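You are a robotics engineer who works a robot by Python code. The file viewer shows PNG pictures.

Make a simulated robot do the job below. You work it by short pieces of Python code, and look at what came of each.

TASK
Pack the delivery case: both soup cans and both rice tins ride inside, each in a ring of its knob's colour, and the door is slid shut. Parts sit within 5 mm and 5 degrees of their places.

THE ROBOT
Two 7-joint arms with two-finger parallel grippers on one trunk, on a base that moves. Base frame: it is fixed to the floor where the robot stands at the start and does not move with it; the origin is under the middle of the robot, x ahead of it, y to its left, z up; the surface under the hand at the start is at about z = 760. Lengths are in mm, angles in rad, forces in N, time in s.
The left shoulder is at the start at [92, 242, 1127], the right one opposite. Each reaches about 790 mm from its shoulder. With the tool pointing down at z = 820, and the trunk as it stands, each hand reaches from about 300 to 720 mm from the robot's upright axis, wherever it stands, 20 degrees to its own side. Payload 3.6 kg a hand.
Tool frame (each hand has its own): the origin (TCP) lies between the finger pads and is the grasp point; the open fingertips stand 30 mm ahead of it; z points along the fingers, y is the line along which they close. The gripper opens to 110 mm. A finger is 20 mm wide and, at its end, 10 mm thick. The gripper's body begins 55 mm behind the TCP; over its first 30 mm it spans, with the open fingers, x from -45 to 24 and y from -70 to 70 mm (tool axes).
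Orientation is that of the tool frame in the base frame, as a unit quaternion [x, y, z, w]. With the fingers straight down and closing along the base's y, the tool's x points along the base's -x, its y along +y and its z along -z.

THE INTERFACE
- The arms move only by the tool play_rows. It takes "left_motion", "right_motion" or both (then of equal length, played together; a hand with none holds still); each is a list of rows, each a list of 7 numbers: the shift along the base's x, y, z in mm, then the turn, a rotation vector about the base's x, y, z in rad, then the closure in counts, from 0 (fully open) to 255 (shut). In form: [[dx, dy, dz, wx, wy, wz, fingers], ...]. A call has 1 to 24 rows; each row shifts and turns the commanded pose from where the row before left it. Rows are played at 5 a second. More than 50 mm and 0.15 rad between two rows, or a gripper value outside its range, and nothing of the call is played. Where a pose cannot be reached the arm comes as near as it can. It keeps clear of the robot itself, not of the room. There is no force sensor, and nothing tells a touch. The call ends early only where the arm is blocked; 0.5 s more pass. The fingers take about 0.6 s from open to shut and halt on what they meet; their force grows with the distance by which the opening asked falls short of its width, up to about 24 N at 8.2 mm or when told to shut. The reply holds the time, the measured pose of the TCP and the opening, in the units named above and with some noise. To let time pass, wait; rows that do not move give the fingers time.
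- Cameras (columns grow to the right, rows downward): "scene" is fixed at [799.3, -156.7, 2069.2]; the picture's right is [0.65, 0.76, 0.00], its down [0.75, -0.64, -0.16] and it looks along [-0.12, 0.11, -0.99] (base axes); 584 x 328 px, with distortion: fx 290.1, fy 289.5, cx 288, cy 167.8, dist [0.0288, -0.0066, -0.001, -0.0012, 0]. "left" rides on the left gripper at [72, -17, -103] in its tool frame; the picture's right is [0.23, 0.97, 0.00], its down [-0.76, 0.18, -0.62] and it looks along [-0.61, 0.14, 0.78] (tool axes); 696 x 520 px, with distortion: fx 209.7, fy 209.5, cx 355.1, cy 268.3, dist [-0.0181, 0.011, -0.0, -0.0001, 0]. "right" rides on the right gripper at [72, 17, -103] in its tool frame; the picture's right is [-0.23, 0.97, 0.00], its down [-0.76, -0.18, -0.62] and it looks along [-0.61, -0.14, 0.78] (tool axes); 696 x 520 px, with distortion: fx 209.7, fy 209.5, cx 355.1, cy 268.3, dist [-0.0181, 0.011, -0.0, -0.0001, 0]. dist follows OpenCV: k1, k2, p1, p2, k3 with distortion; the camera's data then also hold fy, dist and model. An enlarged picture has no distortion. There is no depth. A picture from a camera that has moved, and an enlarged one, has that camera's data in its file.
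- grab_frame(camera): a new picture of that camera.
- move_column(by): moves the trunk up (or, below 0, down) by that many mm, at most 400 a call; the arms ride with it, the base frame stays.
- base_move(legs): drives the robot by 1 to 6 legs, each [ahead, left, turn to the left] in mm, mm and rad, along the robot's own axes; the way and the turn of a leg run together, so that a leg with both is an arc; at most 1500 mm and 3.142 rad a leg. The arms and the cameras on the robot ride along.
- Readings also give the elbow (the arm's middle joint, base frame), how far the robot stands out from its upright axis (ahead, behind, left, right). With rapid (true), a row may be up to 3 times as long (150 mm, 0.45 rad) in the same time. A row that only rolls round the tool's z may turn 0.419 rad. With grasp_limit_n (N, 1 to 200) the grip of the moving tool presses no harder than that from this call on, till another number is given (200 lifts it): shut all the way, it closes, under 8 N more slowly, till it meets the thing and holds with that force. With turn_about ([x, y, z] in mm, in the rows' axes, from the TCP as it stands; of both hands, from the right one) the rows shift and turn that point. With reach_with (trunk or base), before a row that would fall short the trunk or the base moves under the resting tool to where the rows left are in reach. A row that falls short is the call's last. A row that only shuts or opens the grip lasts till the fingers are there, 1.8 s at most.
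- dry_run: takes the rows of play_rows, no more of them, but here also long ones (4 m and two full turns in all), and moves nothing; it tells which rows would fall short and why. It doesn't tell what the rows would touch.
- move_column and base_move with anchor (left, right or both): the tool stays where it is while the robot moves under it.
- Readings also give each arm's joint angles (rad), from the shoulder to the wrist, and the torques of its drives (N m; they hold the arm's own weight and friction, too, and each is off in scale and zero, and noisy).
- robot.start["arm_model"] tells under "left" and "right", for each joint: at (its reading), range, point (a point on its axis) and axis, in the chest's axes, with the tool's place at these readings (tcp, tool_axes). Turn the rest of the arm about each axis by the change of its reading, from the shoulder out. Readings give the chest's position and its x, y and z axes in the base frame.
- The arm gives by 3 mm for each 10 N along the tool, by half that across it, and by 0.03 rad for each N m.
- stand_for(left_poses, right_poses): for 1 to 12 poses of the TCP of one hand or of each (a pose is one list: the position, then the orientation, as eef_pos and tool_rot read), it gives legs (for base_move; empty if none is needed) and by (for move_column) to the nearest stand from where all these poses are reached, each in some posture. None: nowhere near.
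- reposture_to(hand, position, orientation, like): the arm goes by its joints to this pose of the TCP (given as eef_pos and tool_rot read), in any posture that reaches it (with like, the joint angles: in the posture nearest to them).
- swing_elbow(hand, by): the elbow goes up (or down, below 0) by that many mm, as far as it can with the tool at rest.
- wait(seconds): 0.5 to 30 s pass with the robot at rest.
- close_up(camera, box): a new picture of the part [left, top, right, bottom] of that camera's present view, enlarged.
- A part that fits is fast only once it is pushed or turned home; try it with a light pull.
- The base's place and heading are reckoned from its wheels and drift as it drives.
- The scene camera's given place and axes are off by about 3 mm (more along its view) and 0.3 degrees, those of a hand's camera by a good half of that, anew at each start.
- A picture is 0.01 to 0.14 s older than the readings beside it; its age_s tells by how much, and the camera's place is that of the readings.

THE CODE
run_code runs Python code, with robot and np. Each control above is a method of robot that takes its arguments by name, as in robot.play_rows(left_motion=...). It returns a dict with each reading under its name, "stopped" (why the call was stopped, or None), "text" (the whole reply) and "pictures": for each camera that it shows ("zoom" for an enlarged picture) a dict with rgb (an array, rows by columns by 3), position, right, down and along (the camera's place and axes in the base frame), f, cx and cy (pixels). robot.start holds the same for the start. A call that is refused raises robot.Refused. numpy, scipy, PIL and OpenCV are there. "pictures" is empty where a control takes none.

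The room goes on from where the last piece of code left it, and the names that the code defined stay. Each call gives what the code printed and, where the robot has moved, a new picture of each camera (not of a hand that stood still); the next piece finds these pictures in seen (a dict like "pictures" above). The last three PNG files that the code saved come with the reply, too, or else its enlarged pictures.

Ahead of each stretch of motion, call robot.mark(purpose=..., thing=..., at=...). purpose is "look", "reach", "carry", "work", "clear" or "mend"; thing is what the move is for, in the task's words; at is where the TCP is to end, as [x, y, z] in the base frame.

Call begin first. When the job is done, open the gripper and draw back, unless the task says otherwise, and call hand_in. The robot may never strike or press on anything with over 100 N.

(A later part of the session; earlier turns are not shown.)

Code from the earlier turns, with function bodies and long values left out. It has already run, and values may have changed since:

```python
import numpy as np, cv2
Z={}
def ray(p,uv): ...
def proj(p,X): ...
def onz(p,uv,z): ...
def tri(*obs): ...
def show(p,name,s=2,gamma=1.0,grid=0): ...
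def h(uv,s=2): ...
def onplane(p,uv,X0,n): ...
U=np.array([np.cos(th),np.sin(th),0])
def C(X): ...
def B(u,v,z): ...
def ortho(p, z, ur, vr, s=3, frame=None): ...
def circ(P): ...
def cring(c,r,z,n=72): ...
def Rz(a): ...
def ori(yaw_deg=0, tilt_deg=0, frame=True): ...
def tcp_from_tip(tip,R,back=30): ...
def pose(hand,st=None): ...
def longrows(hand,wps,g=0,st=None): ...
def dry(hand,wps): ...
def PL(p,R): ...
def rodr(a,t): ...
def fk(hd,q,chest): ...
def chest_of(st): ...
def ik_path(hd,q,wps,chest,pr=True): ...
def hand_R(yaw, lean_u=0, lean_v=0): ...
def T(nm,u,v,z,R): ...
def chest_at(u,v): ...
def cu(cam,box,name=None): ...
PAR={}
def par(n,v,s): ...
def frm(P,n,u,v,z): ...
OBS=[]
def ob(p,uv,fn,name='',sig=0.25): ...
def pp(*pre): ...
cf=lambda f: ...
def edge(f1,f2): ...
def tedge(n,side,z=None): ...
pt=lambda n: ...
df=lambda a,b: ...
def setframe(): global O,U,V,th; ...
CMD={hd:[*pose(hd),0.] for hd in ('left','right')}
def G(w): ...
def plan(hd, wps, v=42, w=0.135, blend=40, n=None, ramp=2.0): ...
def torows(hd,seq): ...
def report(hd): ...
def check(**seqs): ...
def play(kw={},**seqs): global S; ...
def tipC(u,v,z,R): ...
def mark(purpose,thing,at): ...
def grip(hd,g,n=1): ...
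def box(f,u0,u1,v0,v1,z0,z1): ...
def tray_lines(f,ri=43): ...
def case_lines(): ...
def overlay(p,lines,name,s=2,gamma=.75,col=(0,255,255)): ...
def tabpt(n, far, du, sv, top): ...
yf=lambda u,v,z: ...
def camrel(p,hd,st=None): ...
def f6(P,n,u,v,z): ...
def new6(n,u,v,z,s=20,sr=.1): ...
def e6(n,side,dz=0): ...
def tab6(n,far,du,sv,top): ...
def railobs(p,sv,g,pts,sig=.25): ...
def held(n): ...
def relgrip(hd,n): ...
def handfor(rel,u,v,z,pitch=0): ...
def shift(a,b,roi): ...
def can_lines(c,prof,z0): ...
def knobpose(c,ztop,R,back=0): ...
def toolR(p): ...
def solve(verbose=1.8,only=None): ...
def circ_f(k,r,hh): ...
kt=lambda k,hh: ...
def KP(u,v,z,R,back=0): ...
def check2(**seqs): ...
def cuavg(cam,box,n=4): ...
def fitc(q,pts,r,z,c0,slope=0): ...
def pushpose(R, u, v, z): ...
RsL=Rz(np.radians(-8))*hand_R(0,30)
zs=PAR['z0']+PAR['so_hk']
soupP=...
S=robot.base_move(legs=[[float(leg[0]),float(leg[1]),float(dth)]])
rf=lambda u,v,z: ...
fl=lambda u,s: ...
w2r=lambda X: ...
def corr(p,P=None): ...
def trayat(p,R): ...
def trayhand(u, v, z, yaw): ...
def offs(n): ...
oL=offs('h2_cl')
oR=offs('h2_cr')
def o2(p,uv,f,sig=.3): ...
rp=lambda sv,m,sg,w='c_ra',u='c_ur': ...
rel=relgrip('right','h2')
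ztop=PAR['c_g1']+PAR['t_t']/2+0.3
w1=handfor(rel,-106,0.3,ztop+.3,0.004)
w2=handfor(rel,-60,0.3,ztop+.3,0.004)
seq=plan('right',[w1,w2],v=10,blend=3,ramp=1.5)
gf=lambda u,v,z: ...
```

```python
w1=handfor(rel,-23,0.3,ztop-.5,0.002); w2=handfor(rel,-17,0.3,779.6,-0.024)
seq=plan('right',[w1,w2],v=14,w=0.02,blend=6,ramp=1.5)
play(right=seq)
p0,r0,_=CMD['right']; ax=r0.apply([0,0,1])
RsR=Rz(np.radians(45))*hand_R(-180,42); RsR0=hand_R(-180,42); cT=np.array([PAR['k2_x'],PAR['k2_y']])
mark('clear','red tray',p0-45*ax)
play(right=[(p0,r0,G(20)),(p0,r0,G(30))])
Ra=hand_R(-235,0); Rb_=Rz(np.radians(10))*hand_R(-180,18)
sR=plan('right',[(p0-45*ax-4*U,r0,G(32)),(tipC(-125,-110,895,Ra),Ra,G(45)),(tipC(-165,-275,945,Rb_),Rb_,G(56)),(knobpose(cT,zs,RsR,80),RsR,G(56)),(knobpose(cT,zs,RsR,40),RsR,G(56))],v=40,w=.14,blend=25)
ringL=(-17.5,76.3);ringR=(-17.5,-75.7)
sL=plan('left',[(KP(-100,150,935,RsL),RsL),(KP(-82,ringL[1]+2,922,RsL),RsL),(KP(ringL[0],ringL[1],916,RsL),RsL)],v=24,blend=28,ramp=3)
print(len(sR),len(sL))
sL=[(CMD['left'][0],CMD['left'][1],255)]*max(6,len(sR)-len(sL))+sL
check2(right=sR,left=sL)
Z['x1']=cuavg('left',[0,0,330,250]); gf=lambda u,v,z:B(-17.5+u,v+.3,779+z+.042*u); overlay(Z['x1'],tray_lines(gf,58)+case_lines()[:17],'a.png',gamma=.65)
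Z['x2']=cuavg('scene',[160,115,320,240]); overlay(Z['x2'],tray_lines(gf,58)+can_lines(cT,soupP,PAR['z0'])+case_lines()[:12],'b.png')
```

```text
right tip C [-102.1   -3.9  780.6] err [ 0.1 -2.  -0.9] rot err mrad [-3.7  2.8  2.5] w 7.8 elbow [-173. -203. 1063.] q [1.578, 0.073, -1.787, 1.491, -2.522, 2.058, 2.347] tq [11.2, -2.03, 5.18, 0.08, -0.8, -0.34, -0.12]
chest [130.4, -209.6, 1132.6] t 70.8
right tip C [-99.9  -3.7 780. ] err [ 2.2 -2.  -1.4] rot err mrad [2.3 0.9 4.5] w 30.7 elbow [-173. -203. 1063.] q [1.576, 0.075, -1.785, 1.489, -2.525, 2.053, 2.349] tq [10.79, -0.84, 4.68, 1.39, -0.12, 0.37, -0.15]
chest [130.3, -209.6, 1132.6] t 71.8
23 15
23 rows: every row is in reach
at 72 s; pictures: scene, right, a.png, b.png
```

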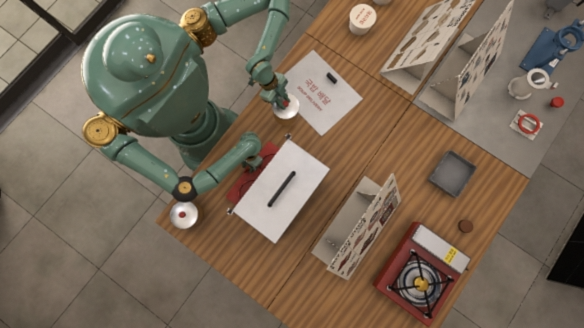

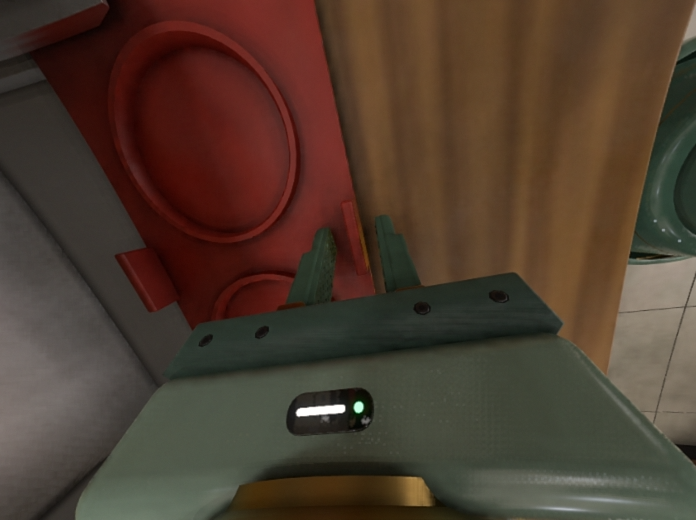

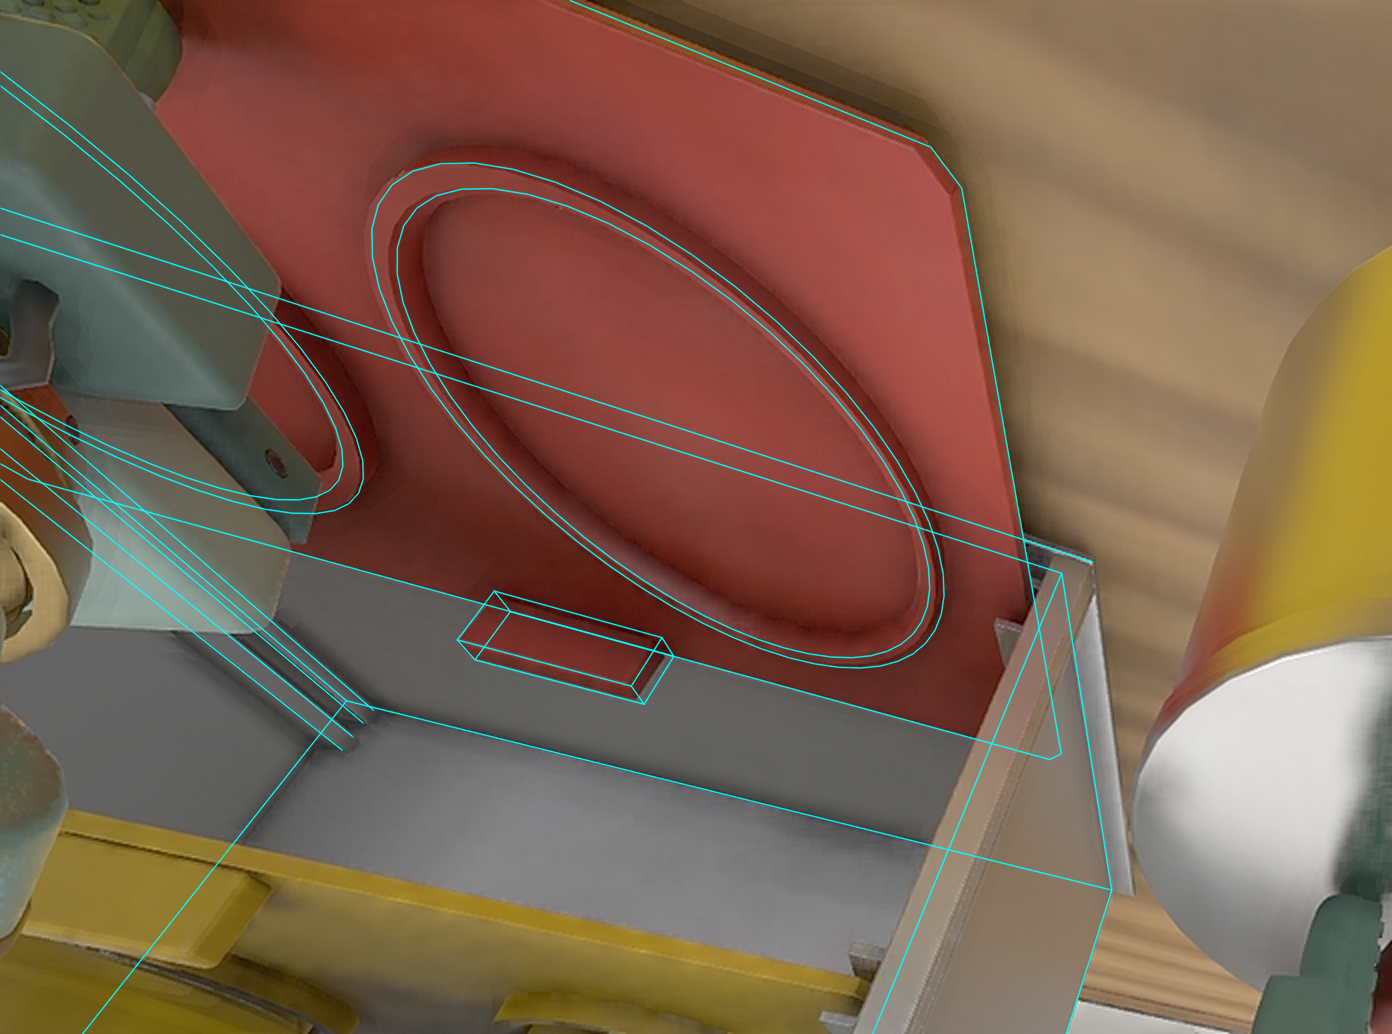

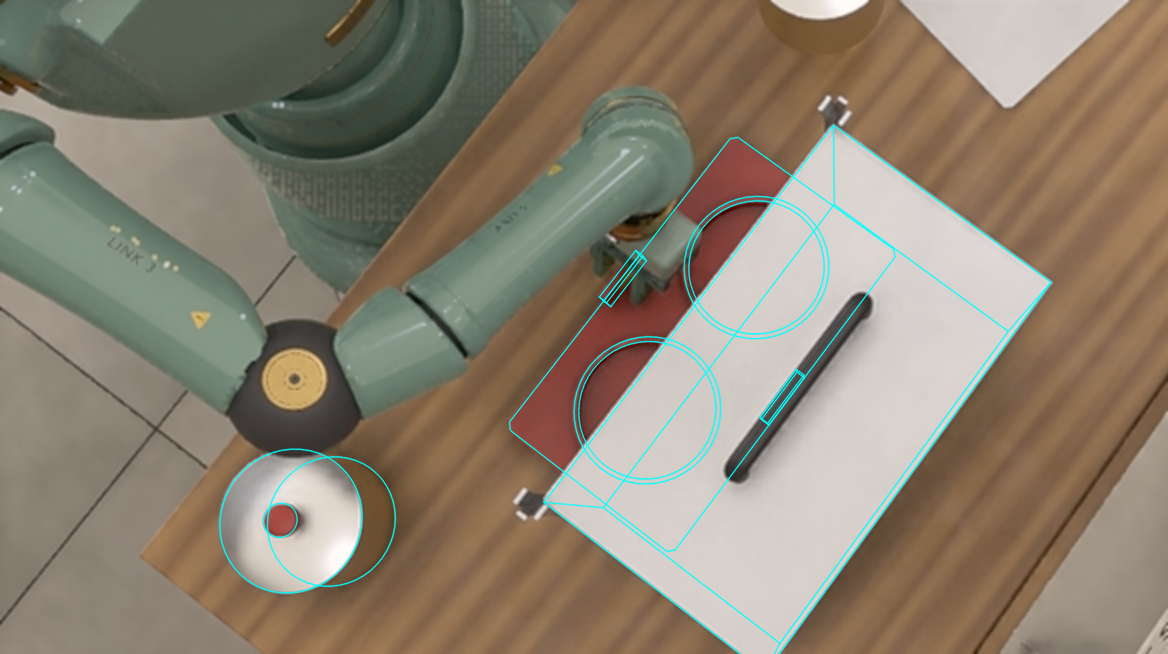

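```python
ringL=(-16.7,75.7);ringR=(-16.7,-76.3)
sL=plan('left',[(KP(-100,150,937,RsL),RsL),(KP(-82,ringL[1]+3,925,RsL),RsL),(KP(ringL[0],ringL[1],919.5,RsL),RsL)],v=24,blend=28,ramp=3)
sL=[(CMD['left'][0],CMD['left'][1],255)]*max(6,len(sR)-len(sL))+sL
if check2(right=sR,left=sL):
    mark('carry','left soup can',KP(*ringL,901,RsL)); play(right=sR,left=sL)
    gf=lambda u,v,z:B(-16.7+u,v-.3,780+z+.042*u); cc2=B(*ringL,0)
    Z['y1']=cuavg('left',[190,10,530,290]); overlay(Z['y1'],tray_lines(gf,58)+can_lines(cc2,soupP,919-120),'a.png',gamma=.65)
    Z['y2']=cuavg('right',[240,100,480,290]); overlay(Z['y2'],can_lines(cT,soupP,PAR['z0']),'b.png')
    Z['y3']=cuavg('right',[150,0,450,160]); overlay(Z['y3'],tray_lines(gf,58)+can_lines(cc2,soupP,919-120),'c.png',gamma=.65)
```

```text
23 rows: every row is in reach
right tip C [-193.6 -327.1  899. ] err [ 0.7 -0.3 -0.2] rot err mrad [-0.8  2.5 -0.1] w 55.9 elbow [-579. -502. 1092.] q [2.009, 2.0, -1.991, 2.32, -1.655, 0.99, -0.867] tq [1.15, -4.38, 4.71, 2.08, 0.23, -0.45, -0.07]
left tip C [-12.9  73.8 904.9] err [ 0.3 -1.5 -1. ] rot err mrad [ 2.9  1.2 -1.7] w 25.4 elbow [-175.  367. 1136.] q [1.815, 0.398, -1.724, 1.876, 1.515, -1.592, 1.909] tq [19.11, 1.94, 10.74, 0.79, -1.42, -0.39, 0.29]
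chest [129.6, -209.6, 1132.0] t 76.9
at 77 s; pictures: scene, right, left, a.png, b.png, c.png
```

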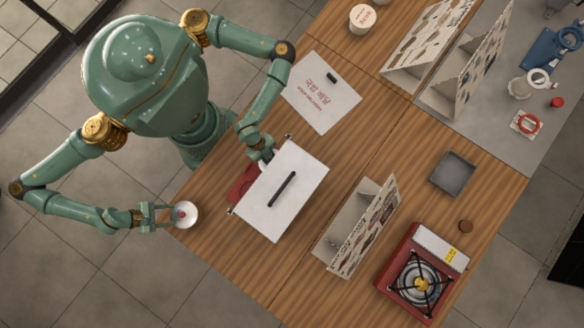

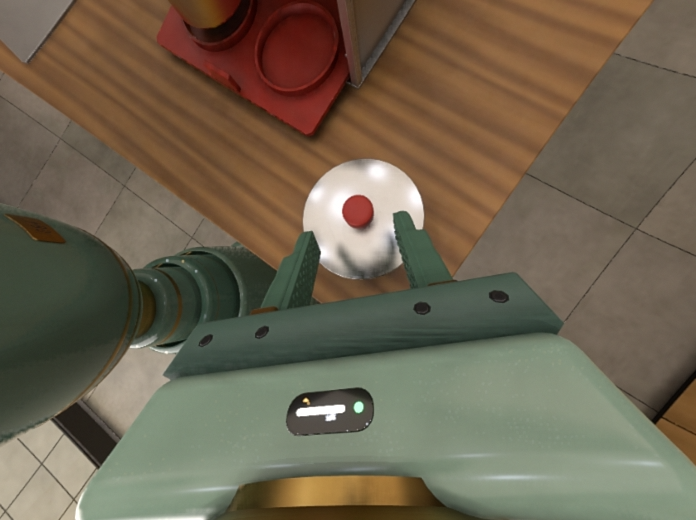

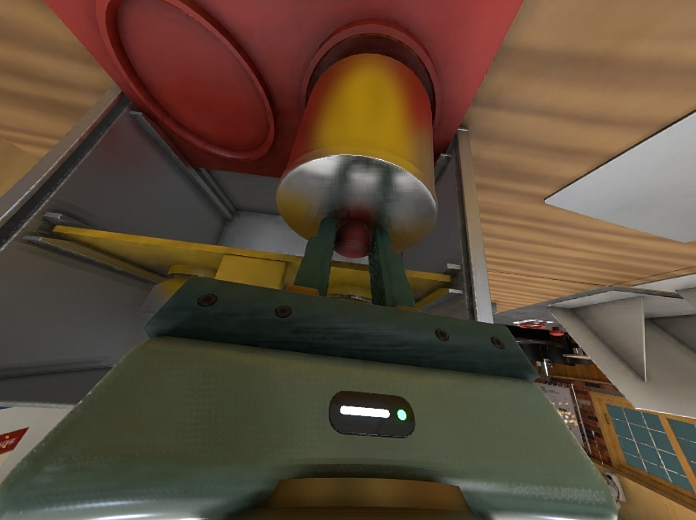

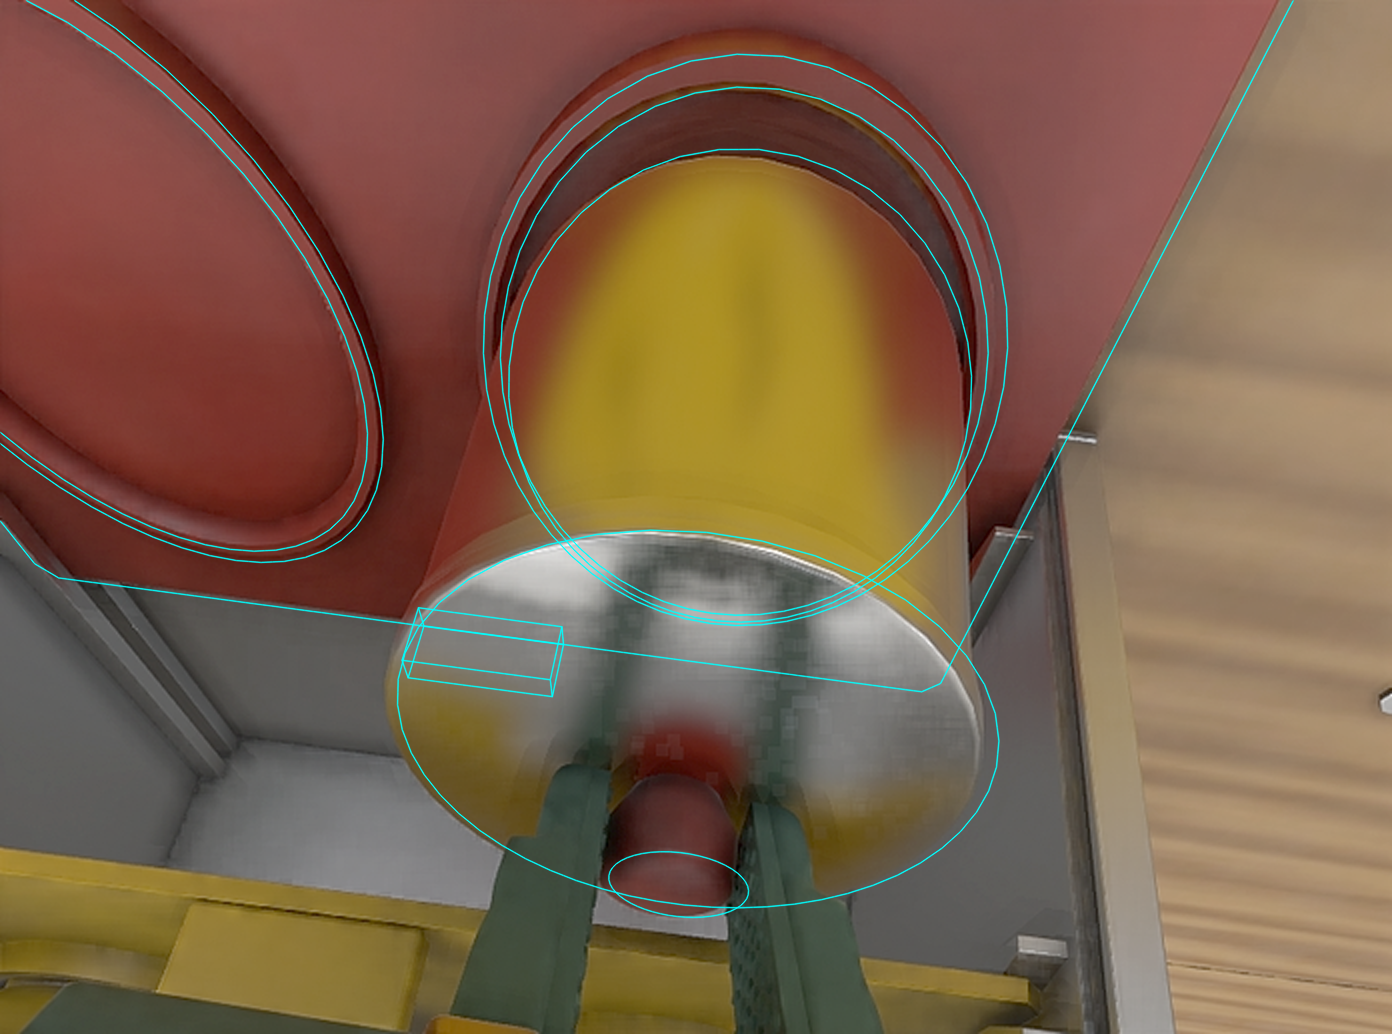

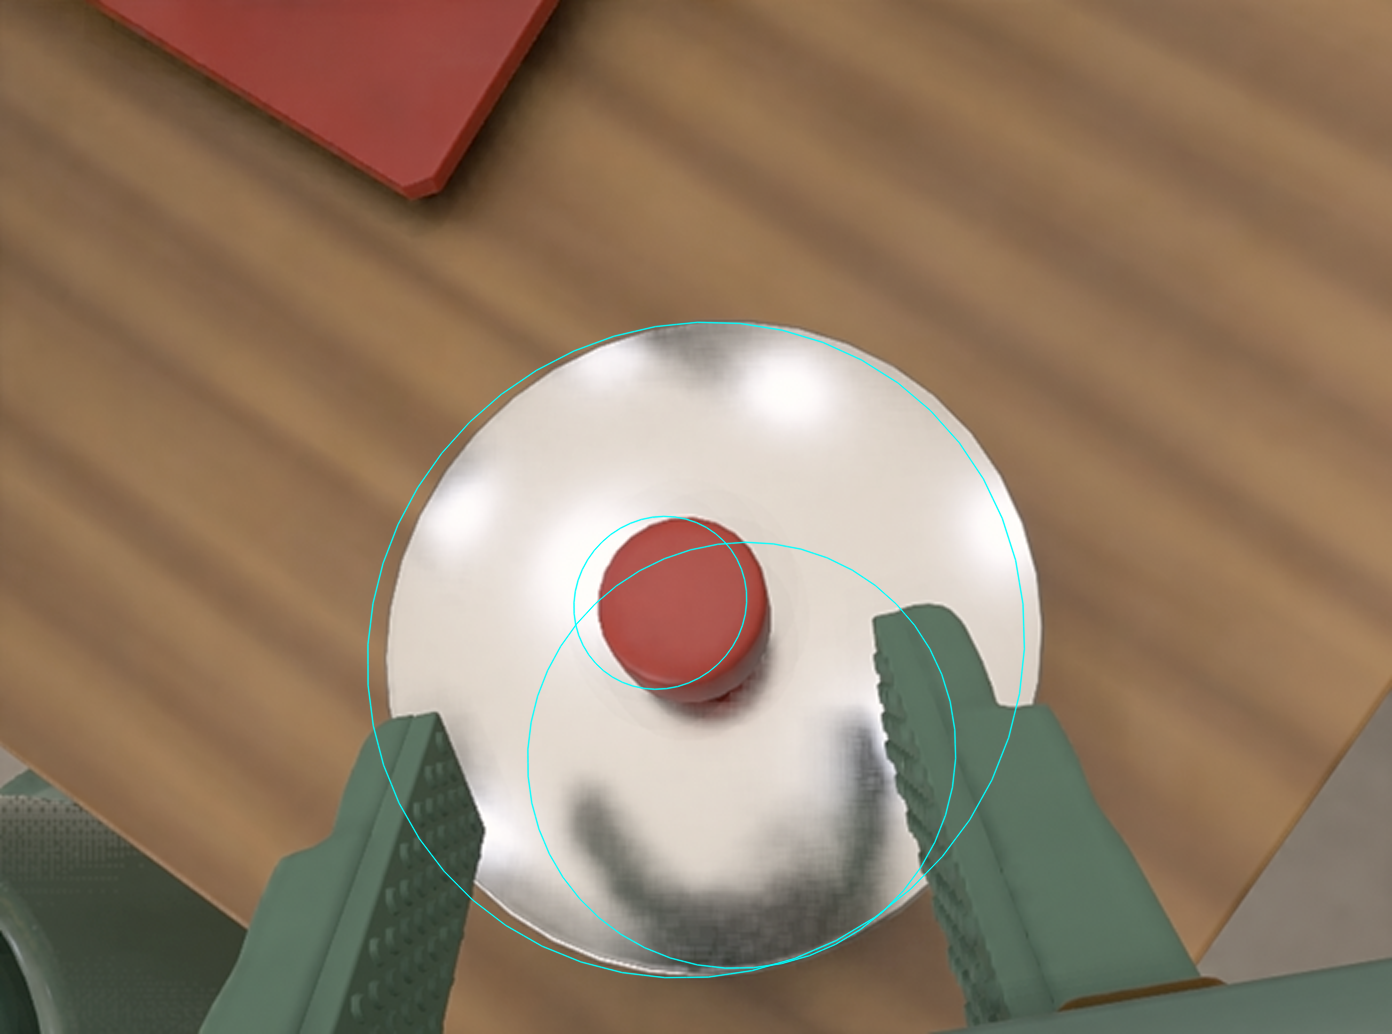

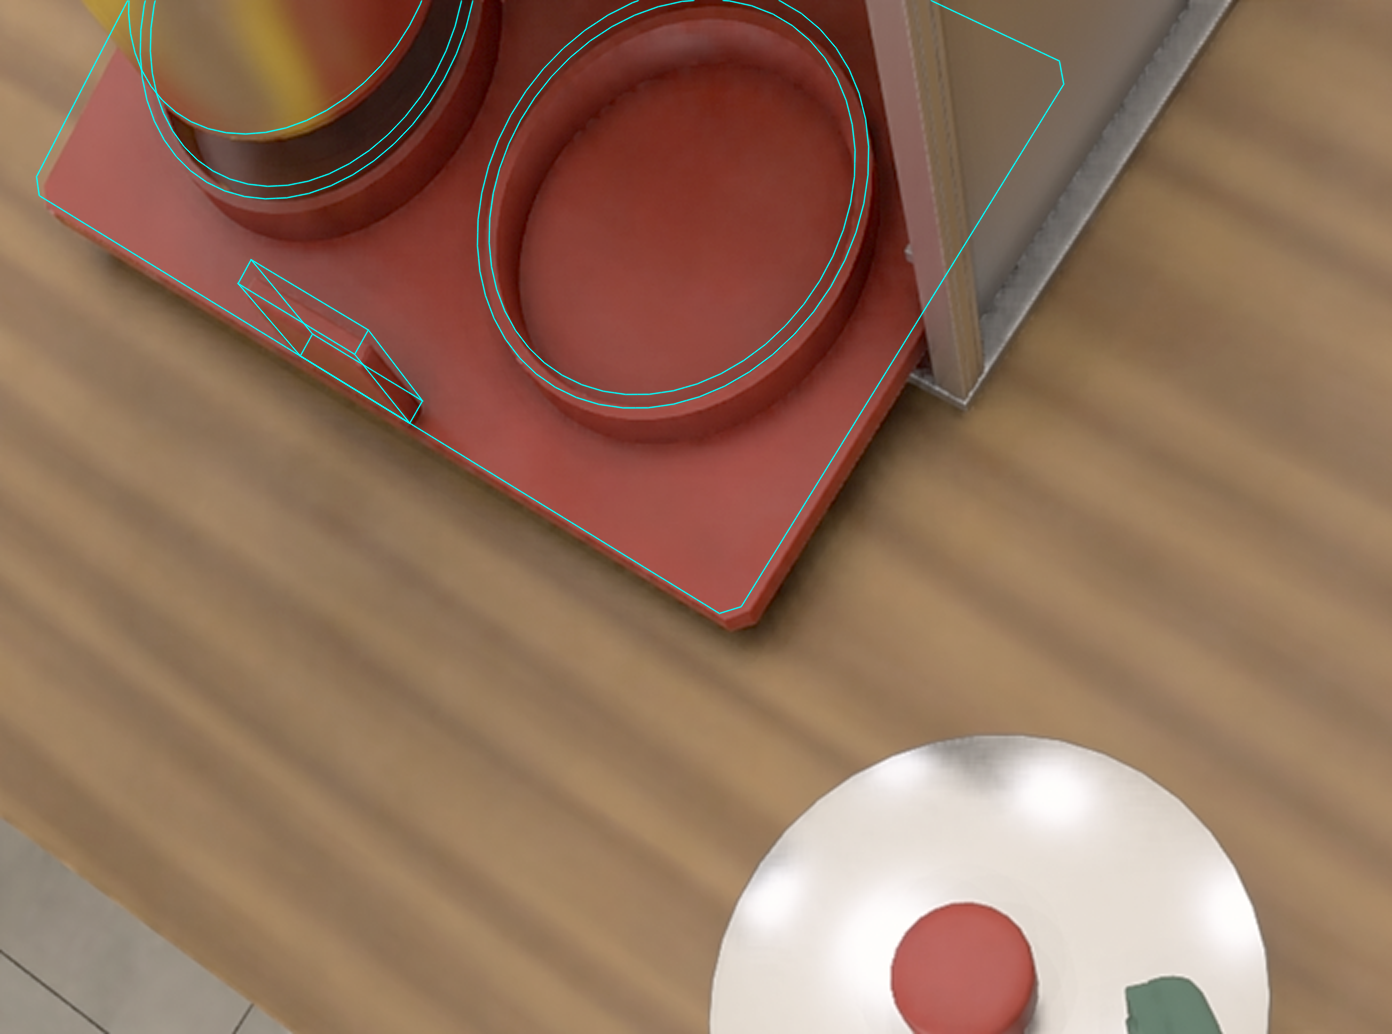

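```python
cT2=onz(corr(Z['y2']),h((683,602)),zs); print(C(cT2),C([*cT,0]))
gR=knobpose(cT2,zs-0.3,RsR)
pL=KP(ringL[0]-1.1,ringL[1]-.6,901.5,RsL)
sL=plan('left',[(KP(ringL[0]-1.1,ringL[1]-.6,914,RsL),RsL),(pL,RsL)],v=6,ramp=1.2,blend=2)
sR=plan('right',[(gR,RsR,G(44))],n=len(sL),ramp=1.5)
play(left=sL,right=sR)
Z['z1']=cuavg('left',[190,10,530,290]); overlay(Z['z1'],tray_lines(gf,58)+can_lines(cc2,soupP,782),'a.png',gamma=.65)
Z['z3']=cuavg('right',[150,0,450,300]); overlay(Z['z3'],tray_lines(gf,58)+can_lines(cT2,soupP,PAR['z0']),'c.png',gamma=.65)
```

```text
[-176.6 -314.2  882.2] [-178.6 -311.1    0. ]
left tip C [-14.   72.8 888. ] err [ 0.3 -1.8  0.1] rot err mrad [ 3.5 -0.7 -3.7] w 25.4 elbow [-179.  369. 1125.] q [1.778, 0.394, -1.74, 1.874, 1.463, -1.574, 1.92] tq [16.91, 2.02, 9.66, 0.25, -1.16, -0.41, 0.23]
right tip C [-173.5 -312.3  869.5] err [-0.2 -1.4  0.3] rot err mrad [ 1.3 -1.4  0.1] w 44.5 elbow [-545. -514. 1101.] q [1.995, 1.881, -2.114, 2.281, -1.695, 0.808, -0.747] tq [1.89, -3.34, 3.61, 2.08, -0.04, -0.1, -0.18]
chest [128.2, -210.7, 1133.1] t 78.6
at 79 s; pictures: scene, right, left, a.png, c.png
```

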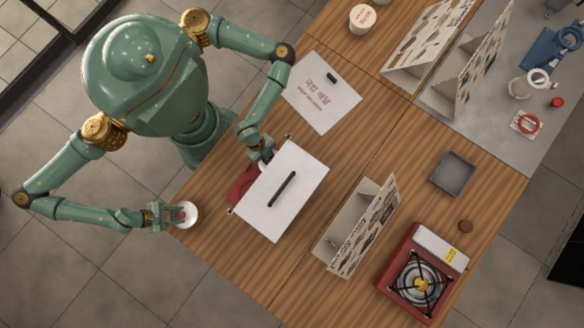

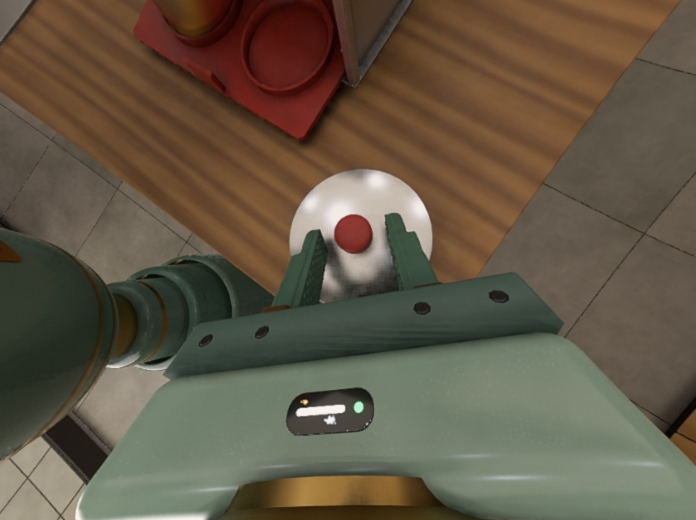

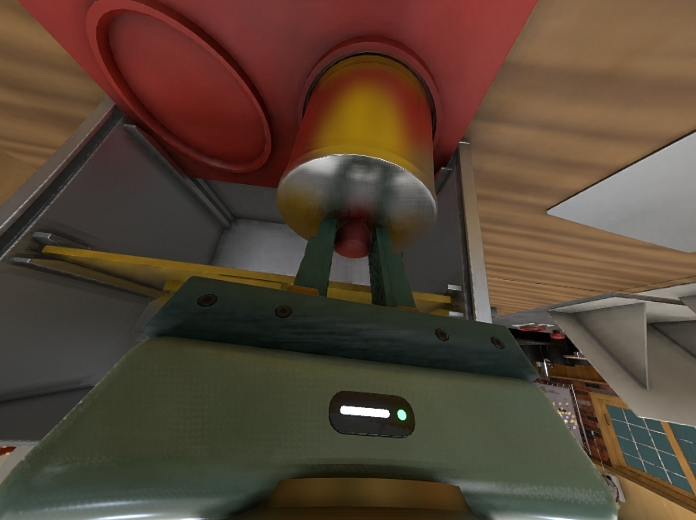

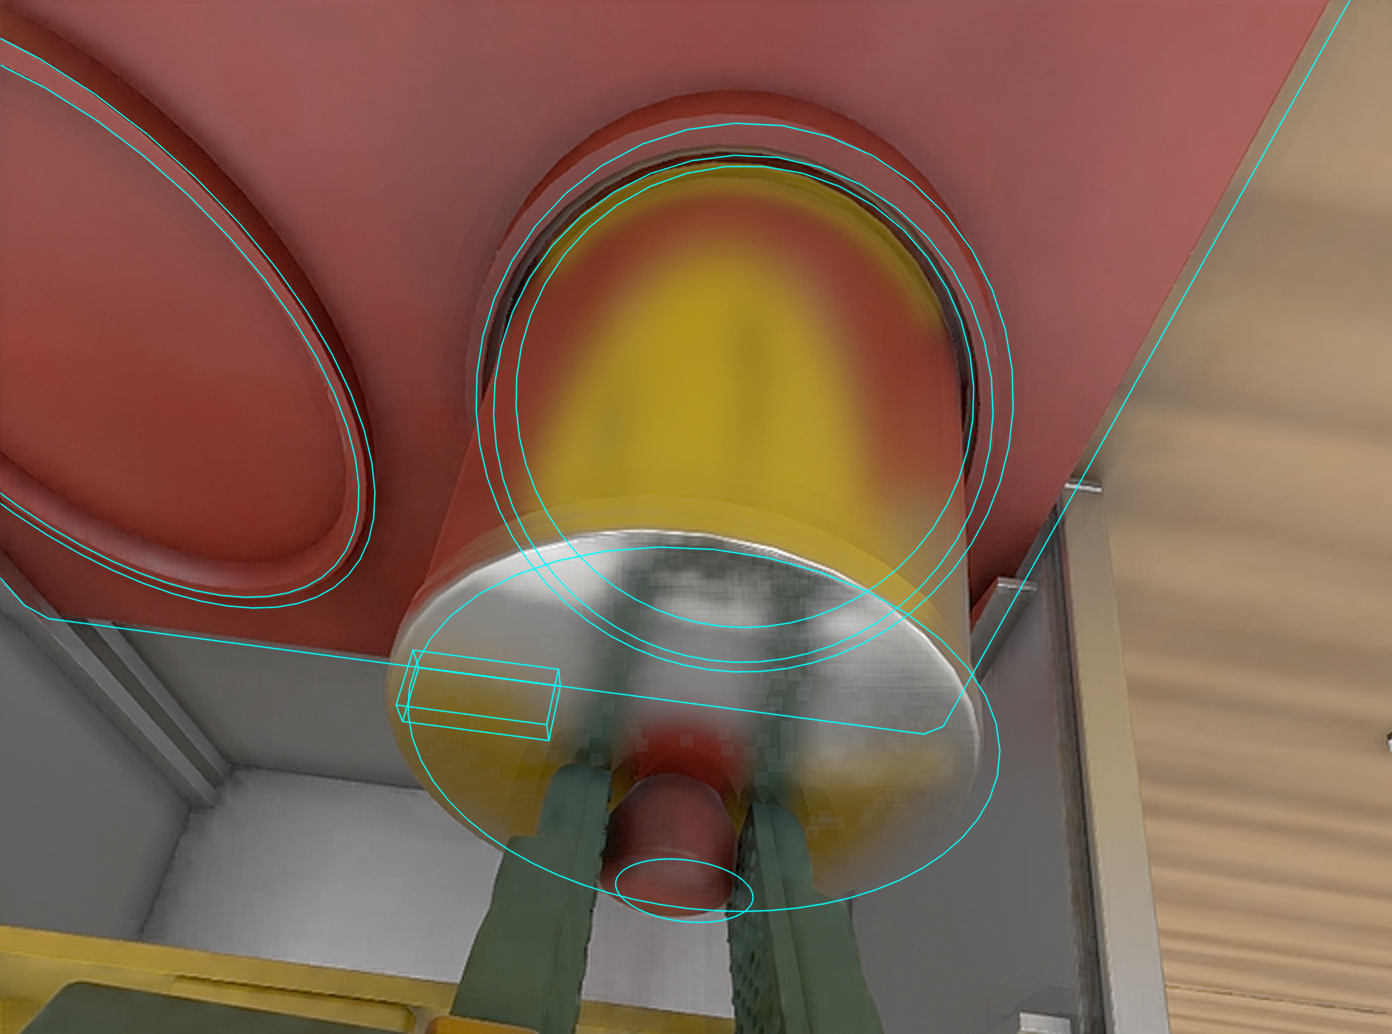

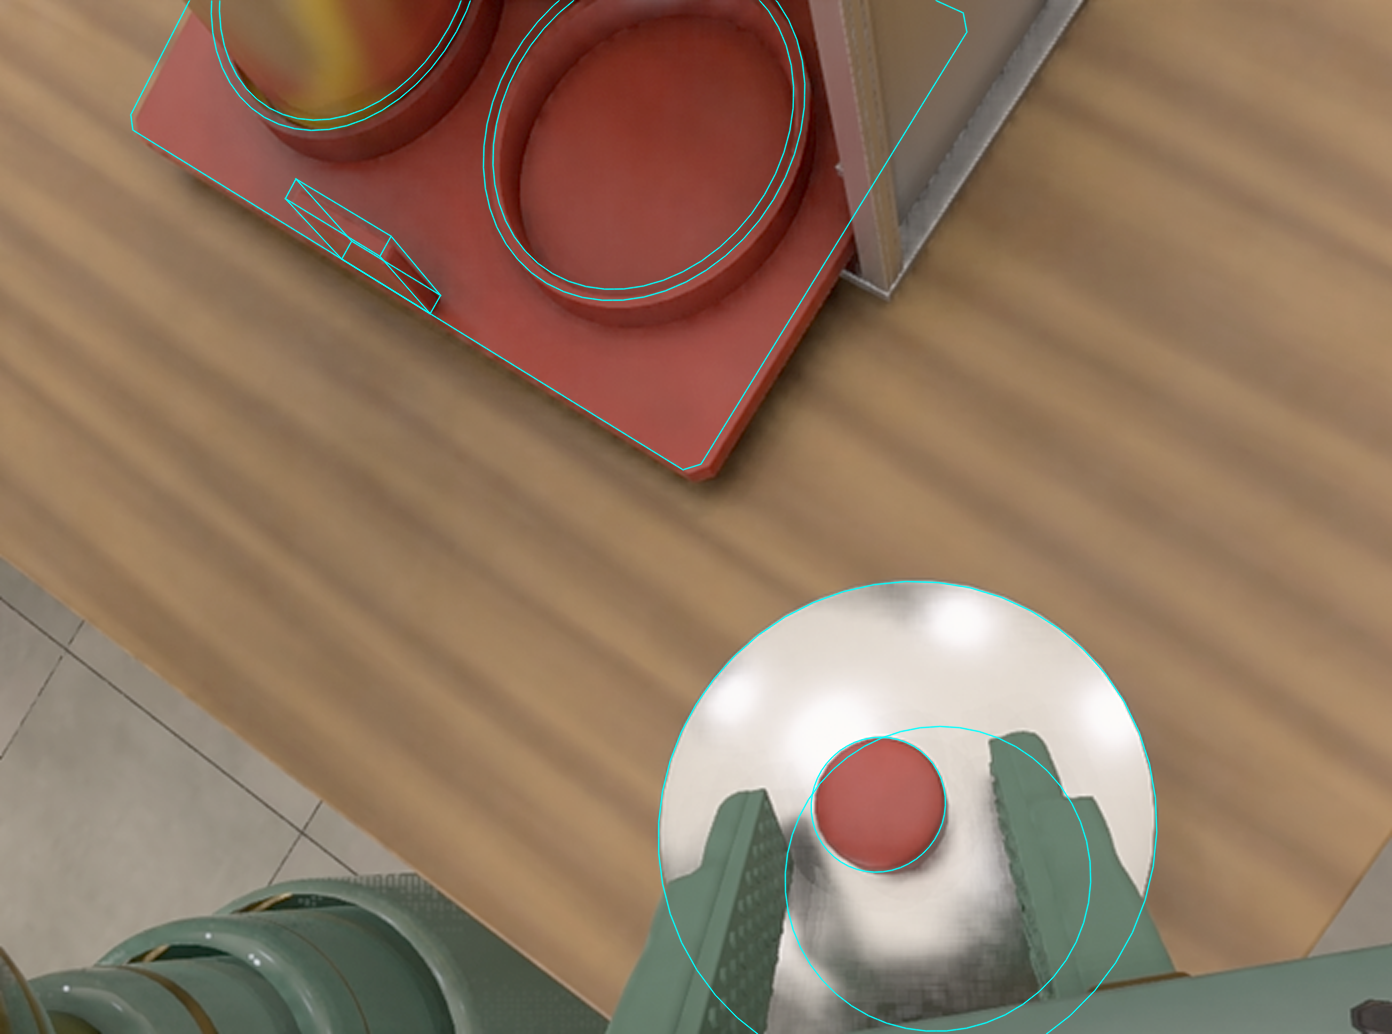

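```python
pL2=pL+[0,0,-1.5]-0.8*U
play(left=[(pL2,RsL,255),(pL2,RsL,255),(pL2,RsL,G(36)),(pL2,RsL,G(46))],right=[(gR,RsR,255)]*4)
Z['z4']=cuavg('right',[240,130,480,310],2)
c1=C(cT2)
Rq=Rz(np.radians(25))*RsR0
sR=plan('right',[(KP(c1[0]+5,c1[1]+4,918,RsR),RsR),(KP(-96,-205,928,Rq),Rq),(KP(-82,-84,926,RsR0),RsR0),(KP(ringR[0]-1.5,ringR[1]-1.5,919.5,RsR0),RsR0)],v=26,w=.1,blend=28,ramp=3)
Rwl=Rz(np.radians(-12))*hand_R(0,35); waitL=tipC(-120,215,905,Rwl)
sL=plan('left',[(pL2-50*RsL.apply([0,0,1]),RsL,G(46)),(tipC(-95,150,935,Rwl),Rwl,G(25)),(waitL,Rwl,255)],v=28,blend=25)
if check2(right=sR,left=sL) and 21<S['right_grip_width']<29:
    mark('carry','right soup can',KP(*ringR,901,RsR0)); play(right=sR,left=sL)
    gf=lambda u,v,z:B(-17.5+u,v-1.8,780+z+.042*u); cc=B(ringR[0]-.8,ringR[1]-1.5,0)
    Z['z5']=cuavg('right',[150,60,520,330]); overlay(Z['z5'],tray_lines(gf,58)+can_lines(cc,soupP,919-120),'a.png',gamma=.65)
    Z['z6']=cuavg('left',[0,0,400,300]); overlay(Z['z6'],tray_lines(gf,58)+can_lines(cc,soupP,919-120),'b.png',gamma=.65)
```

```text
left tip C [-14.9  72.6 886.1] err [ 0.3 -2.2 -0.3] rot err mrad [ 5.4  1.3 -3.1] w 46.6 elbow [-176.  366. 1126.] q [1.777, 0.389, -1.742, 1.869, 1.464, -1.576, 1.92] tq [13.48, 1.93, 6.72, 1.09, -0.44, -0.01, 0.26]
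right tip C [-173.1 -312.3  869.6] err [ 0.1 -1.4  0.3] rot err mrad [ 1.2 -3.6 -2.5] w 25.6 elbow [-545. -514. 1101.] q [1.995, 1.881, -2.114, 2.283, -1.696, 0.805, -0.744] tq [1.03, -3.35, 3.1, 2.84, 0.15, 0.23, -0.16]
chest [128.2, -210.9, 1133.1] t 79.9
17 rows: every row is in reach
right tip C [-14.  -78.8 905.5] err [-0.4 -1.  -1.3] rot err mrad [-1.3  2.2  0.6] w 25.6 elbow [-201. -329. 1208.] q [2.108, 0.482, -2.15, 2.117, -2.719, 1.393, 1.504] tq [13.22, 0.86, 6.9, -2.17, -2.36, -0.03, -0.11]
left tip C [-117.3  212.3  903.6] err [ 2.9 -2.8 -1.3] rot err mrad [ 3.9  7.9 -3.2] w 0.0 elbow [-285.  522. 1130.] q [1.808, 0.998, -1.801, 2.51, 1.276, -1.567, 1.888] tq [9.1, 1.54, 5.39, 1.61, -0.58, -0.05, 0.22]
chest [130.5, -209.5, 1131.5] t 83.8
note: fk vs cmd [ 3.4 -0.2 -0.7] fk vs reported [-0.7 -0.6 -0.2]
at 84 s; pictures: scene, right, left, a.png, b.png
```

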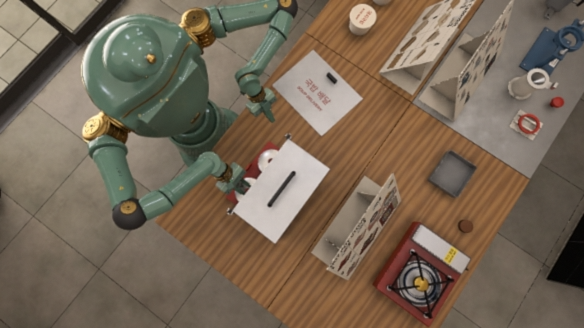

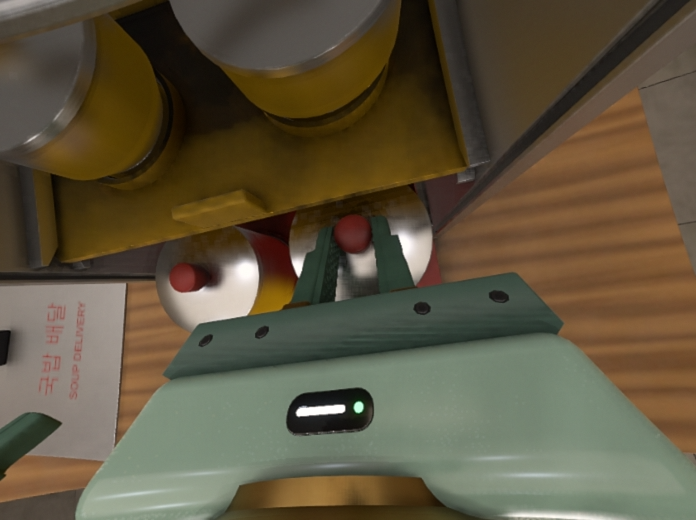

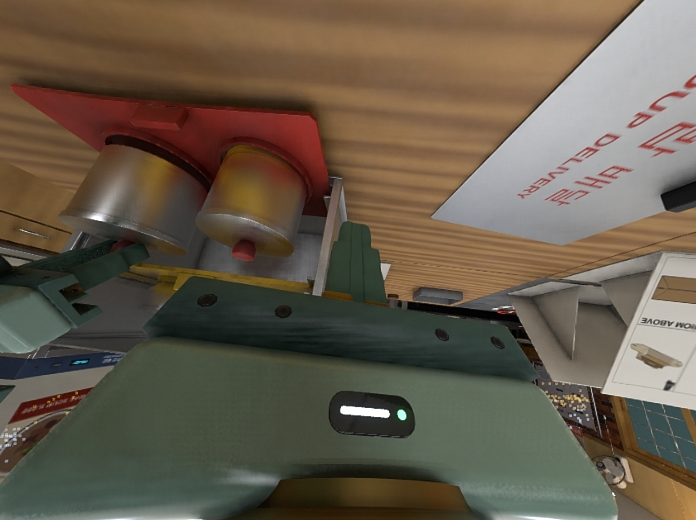

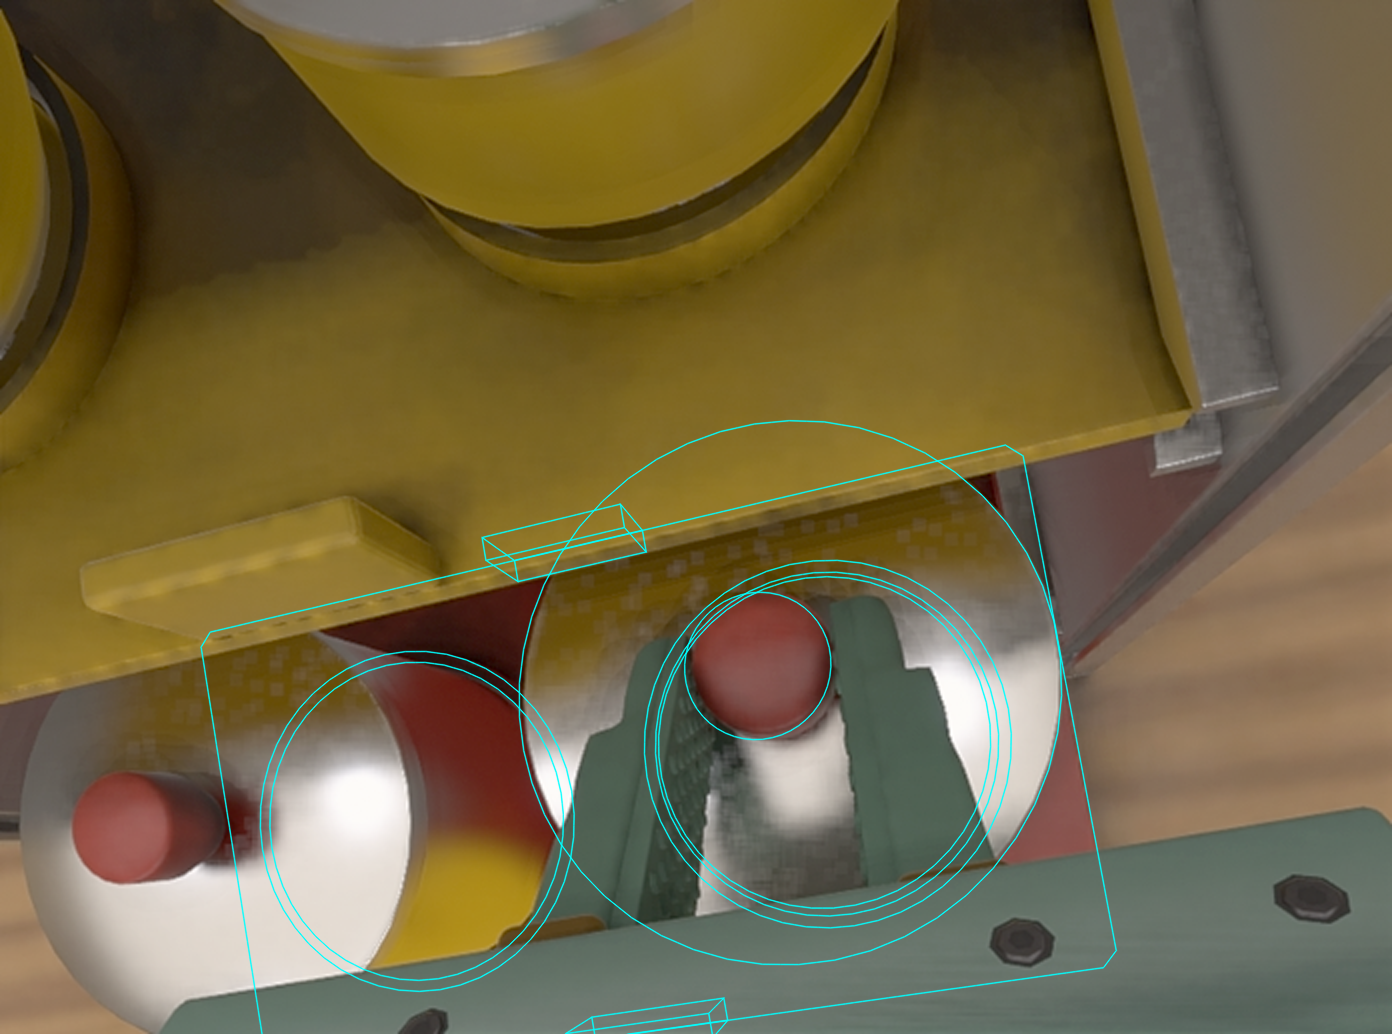

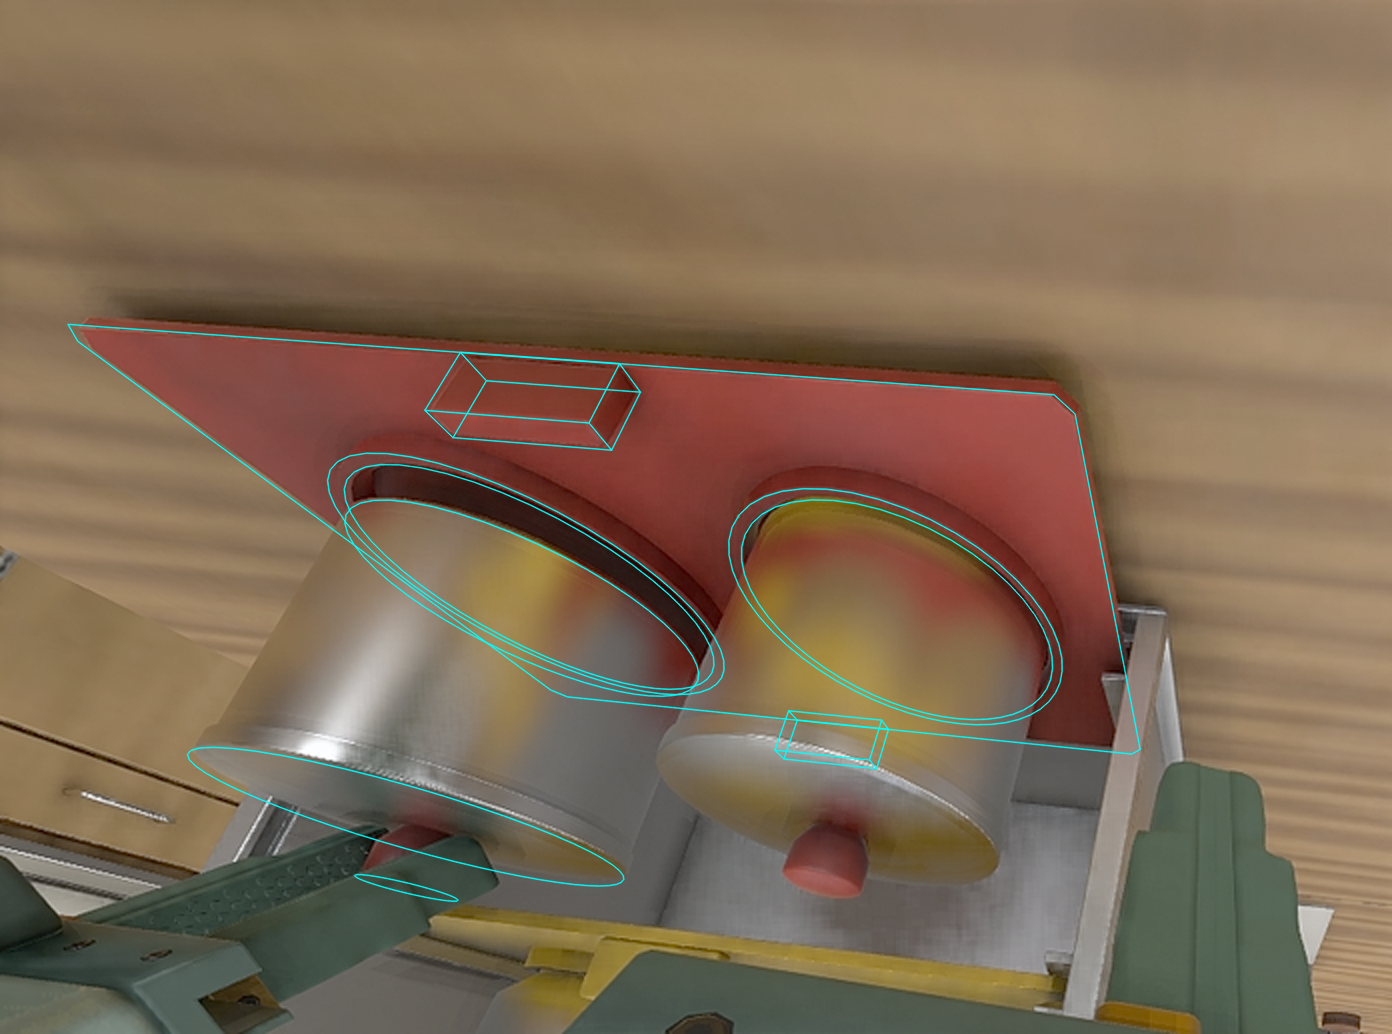

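```python
pR=KP(ringR[0]-1.5,ringR[1]-1.0,900.3,RsR0)
play(right=plan('right',[(KP(ringR[0]-1.2,ringR[1]-1.0,913,RsR0),RsR0),(pR,RsR0)],v=6,ramp=1.5,blend=2))
Z['z7']=cuavg('left',[40,100,330,290]); show(Z['z7'],'a.png',2,.6)
```

```text
right tip C [-14.8 -79.  891. ] err [-1.4 -1.7  3.3] rot err mrad [ 0.2 -4.  -1.3] w 25.6 elbow [-198. -324. 1197.] q [2.066, 0.469, -2.166, 2.107, -2.779, 1.4, 1.532] tq [10.22, -0.69, 4.54, -2.7, -1.5, -0.18, -0.09]
chest [128.4, -211.3, 1132.6] t 85.0
at 85 s; pictures: scene, right, a.png
```

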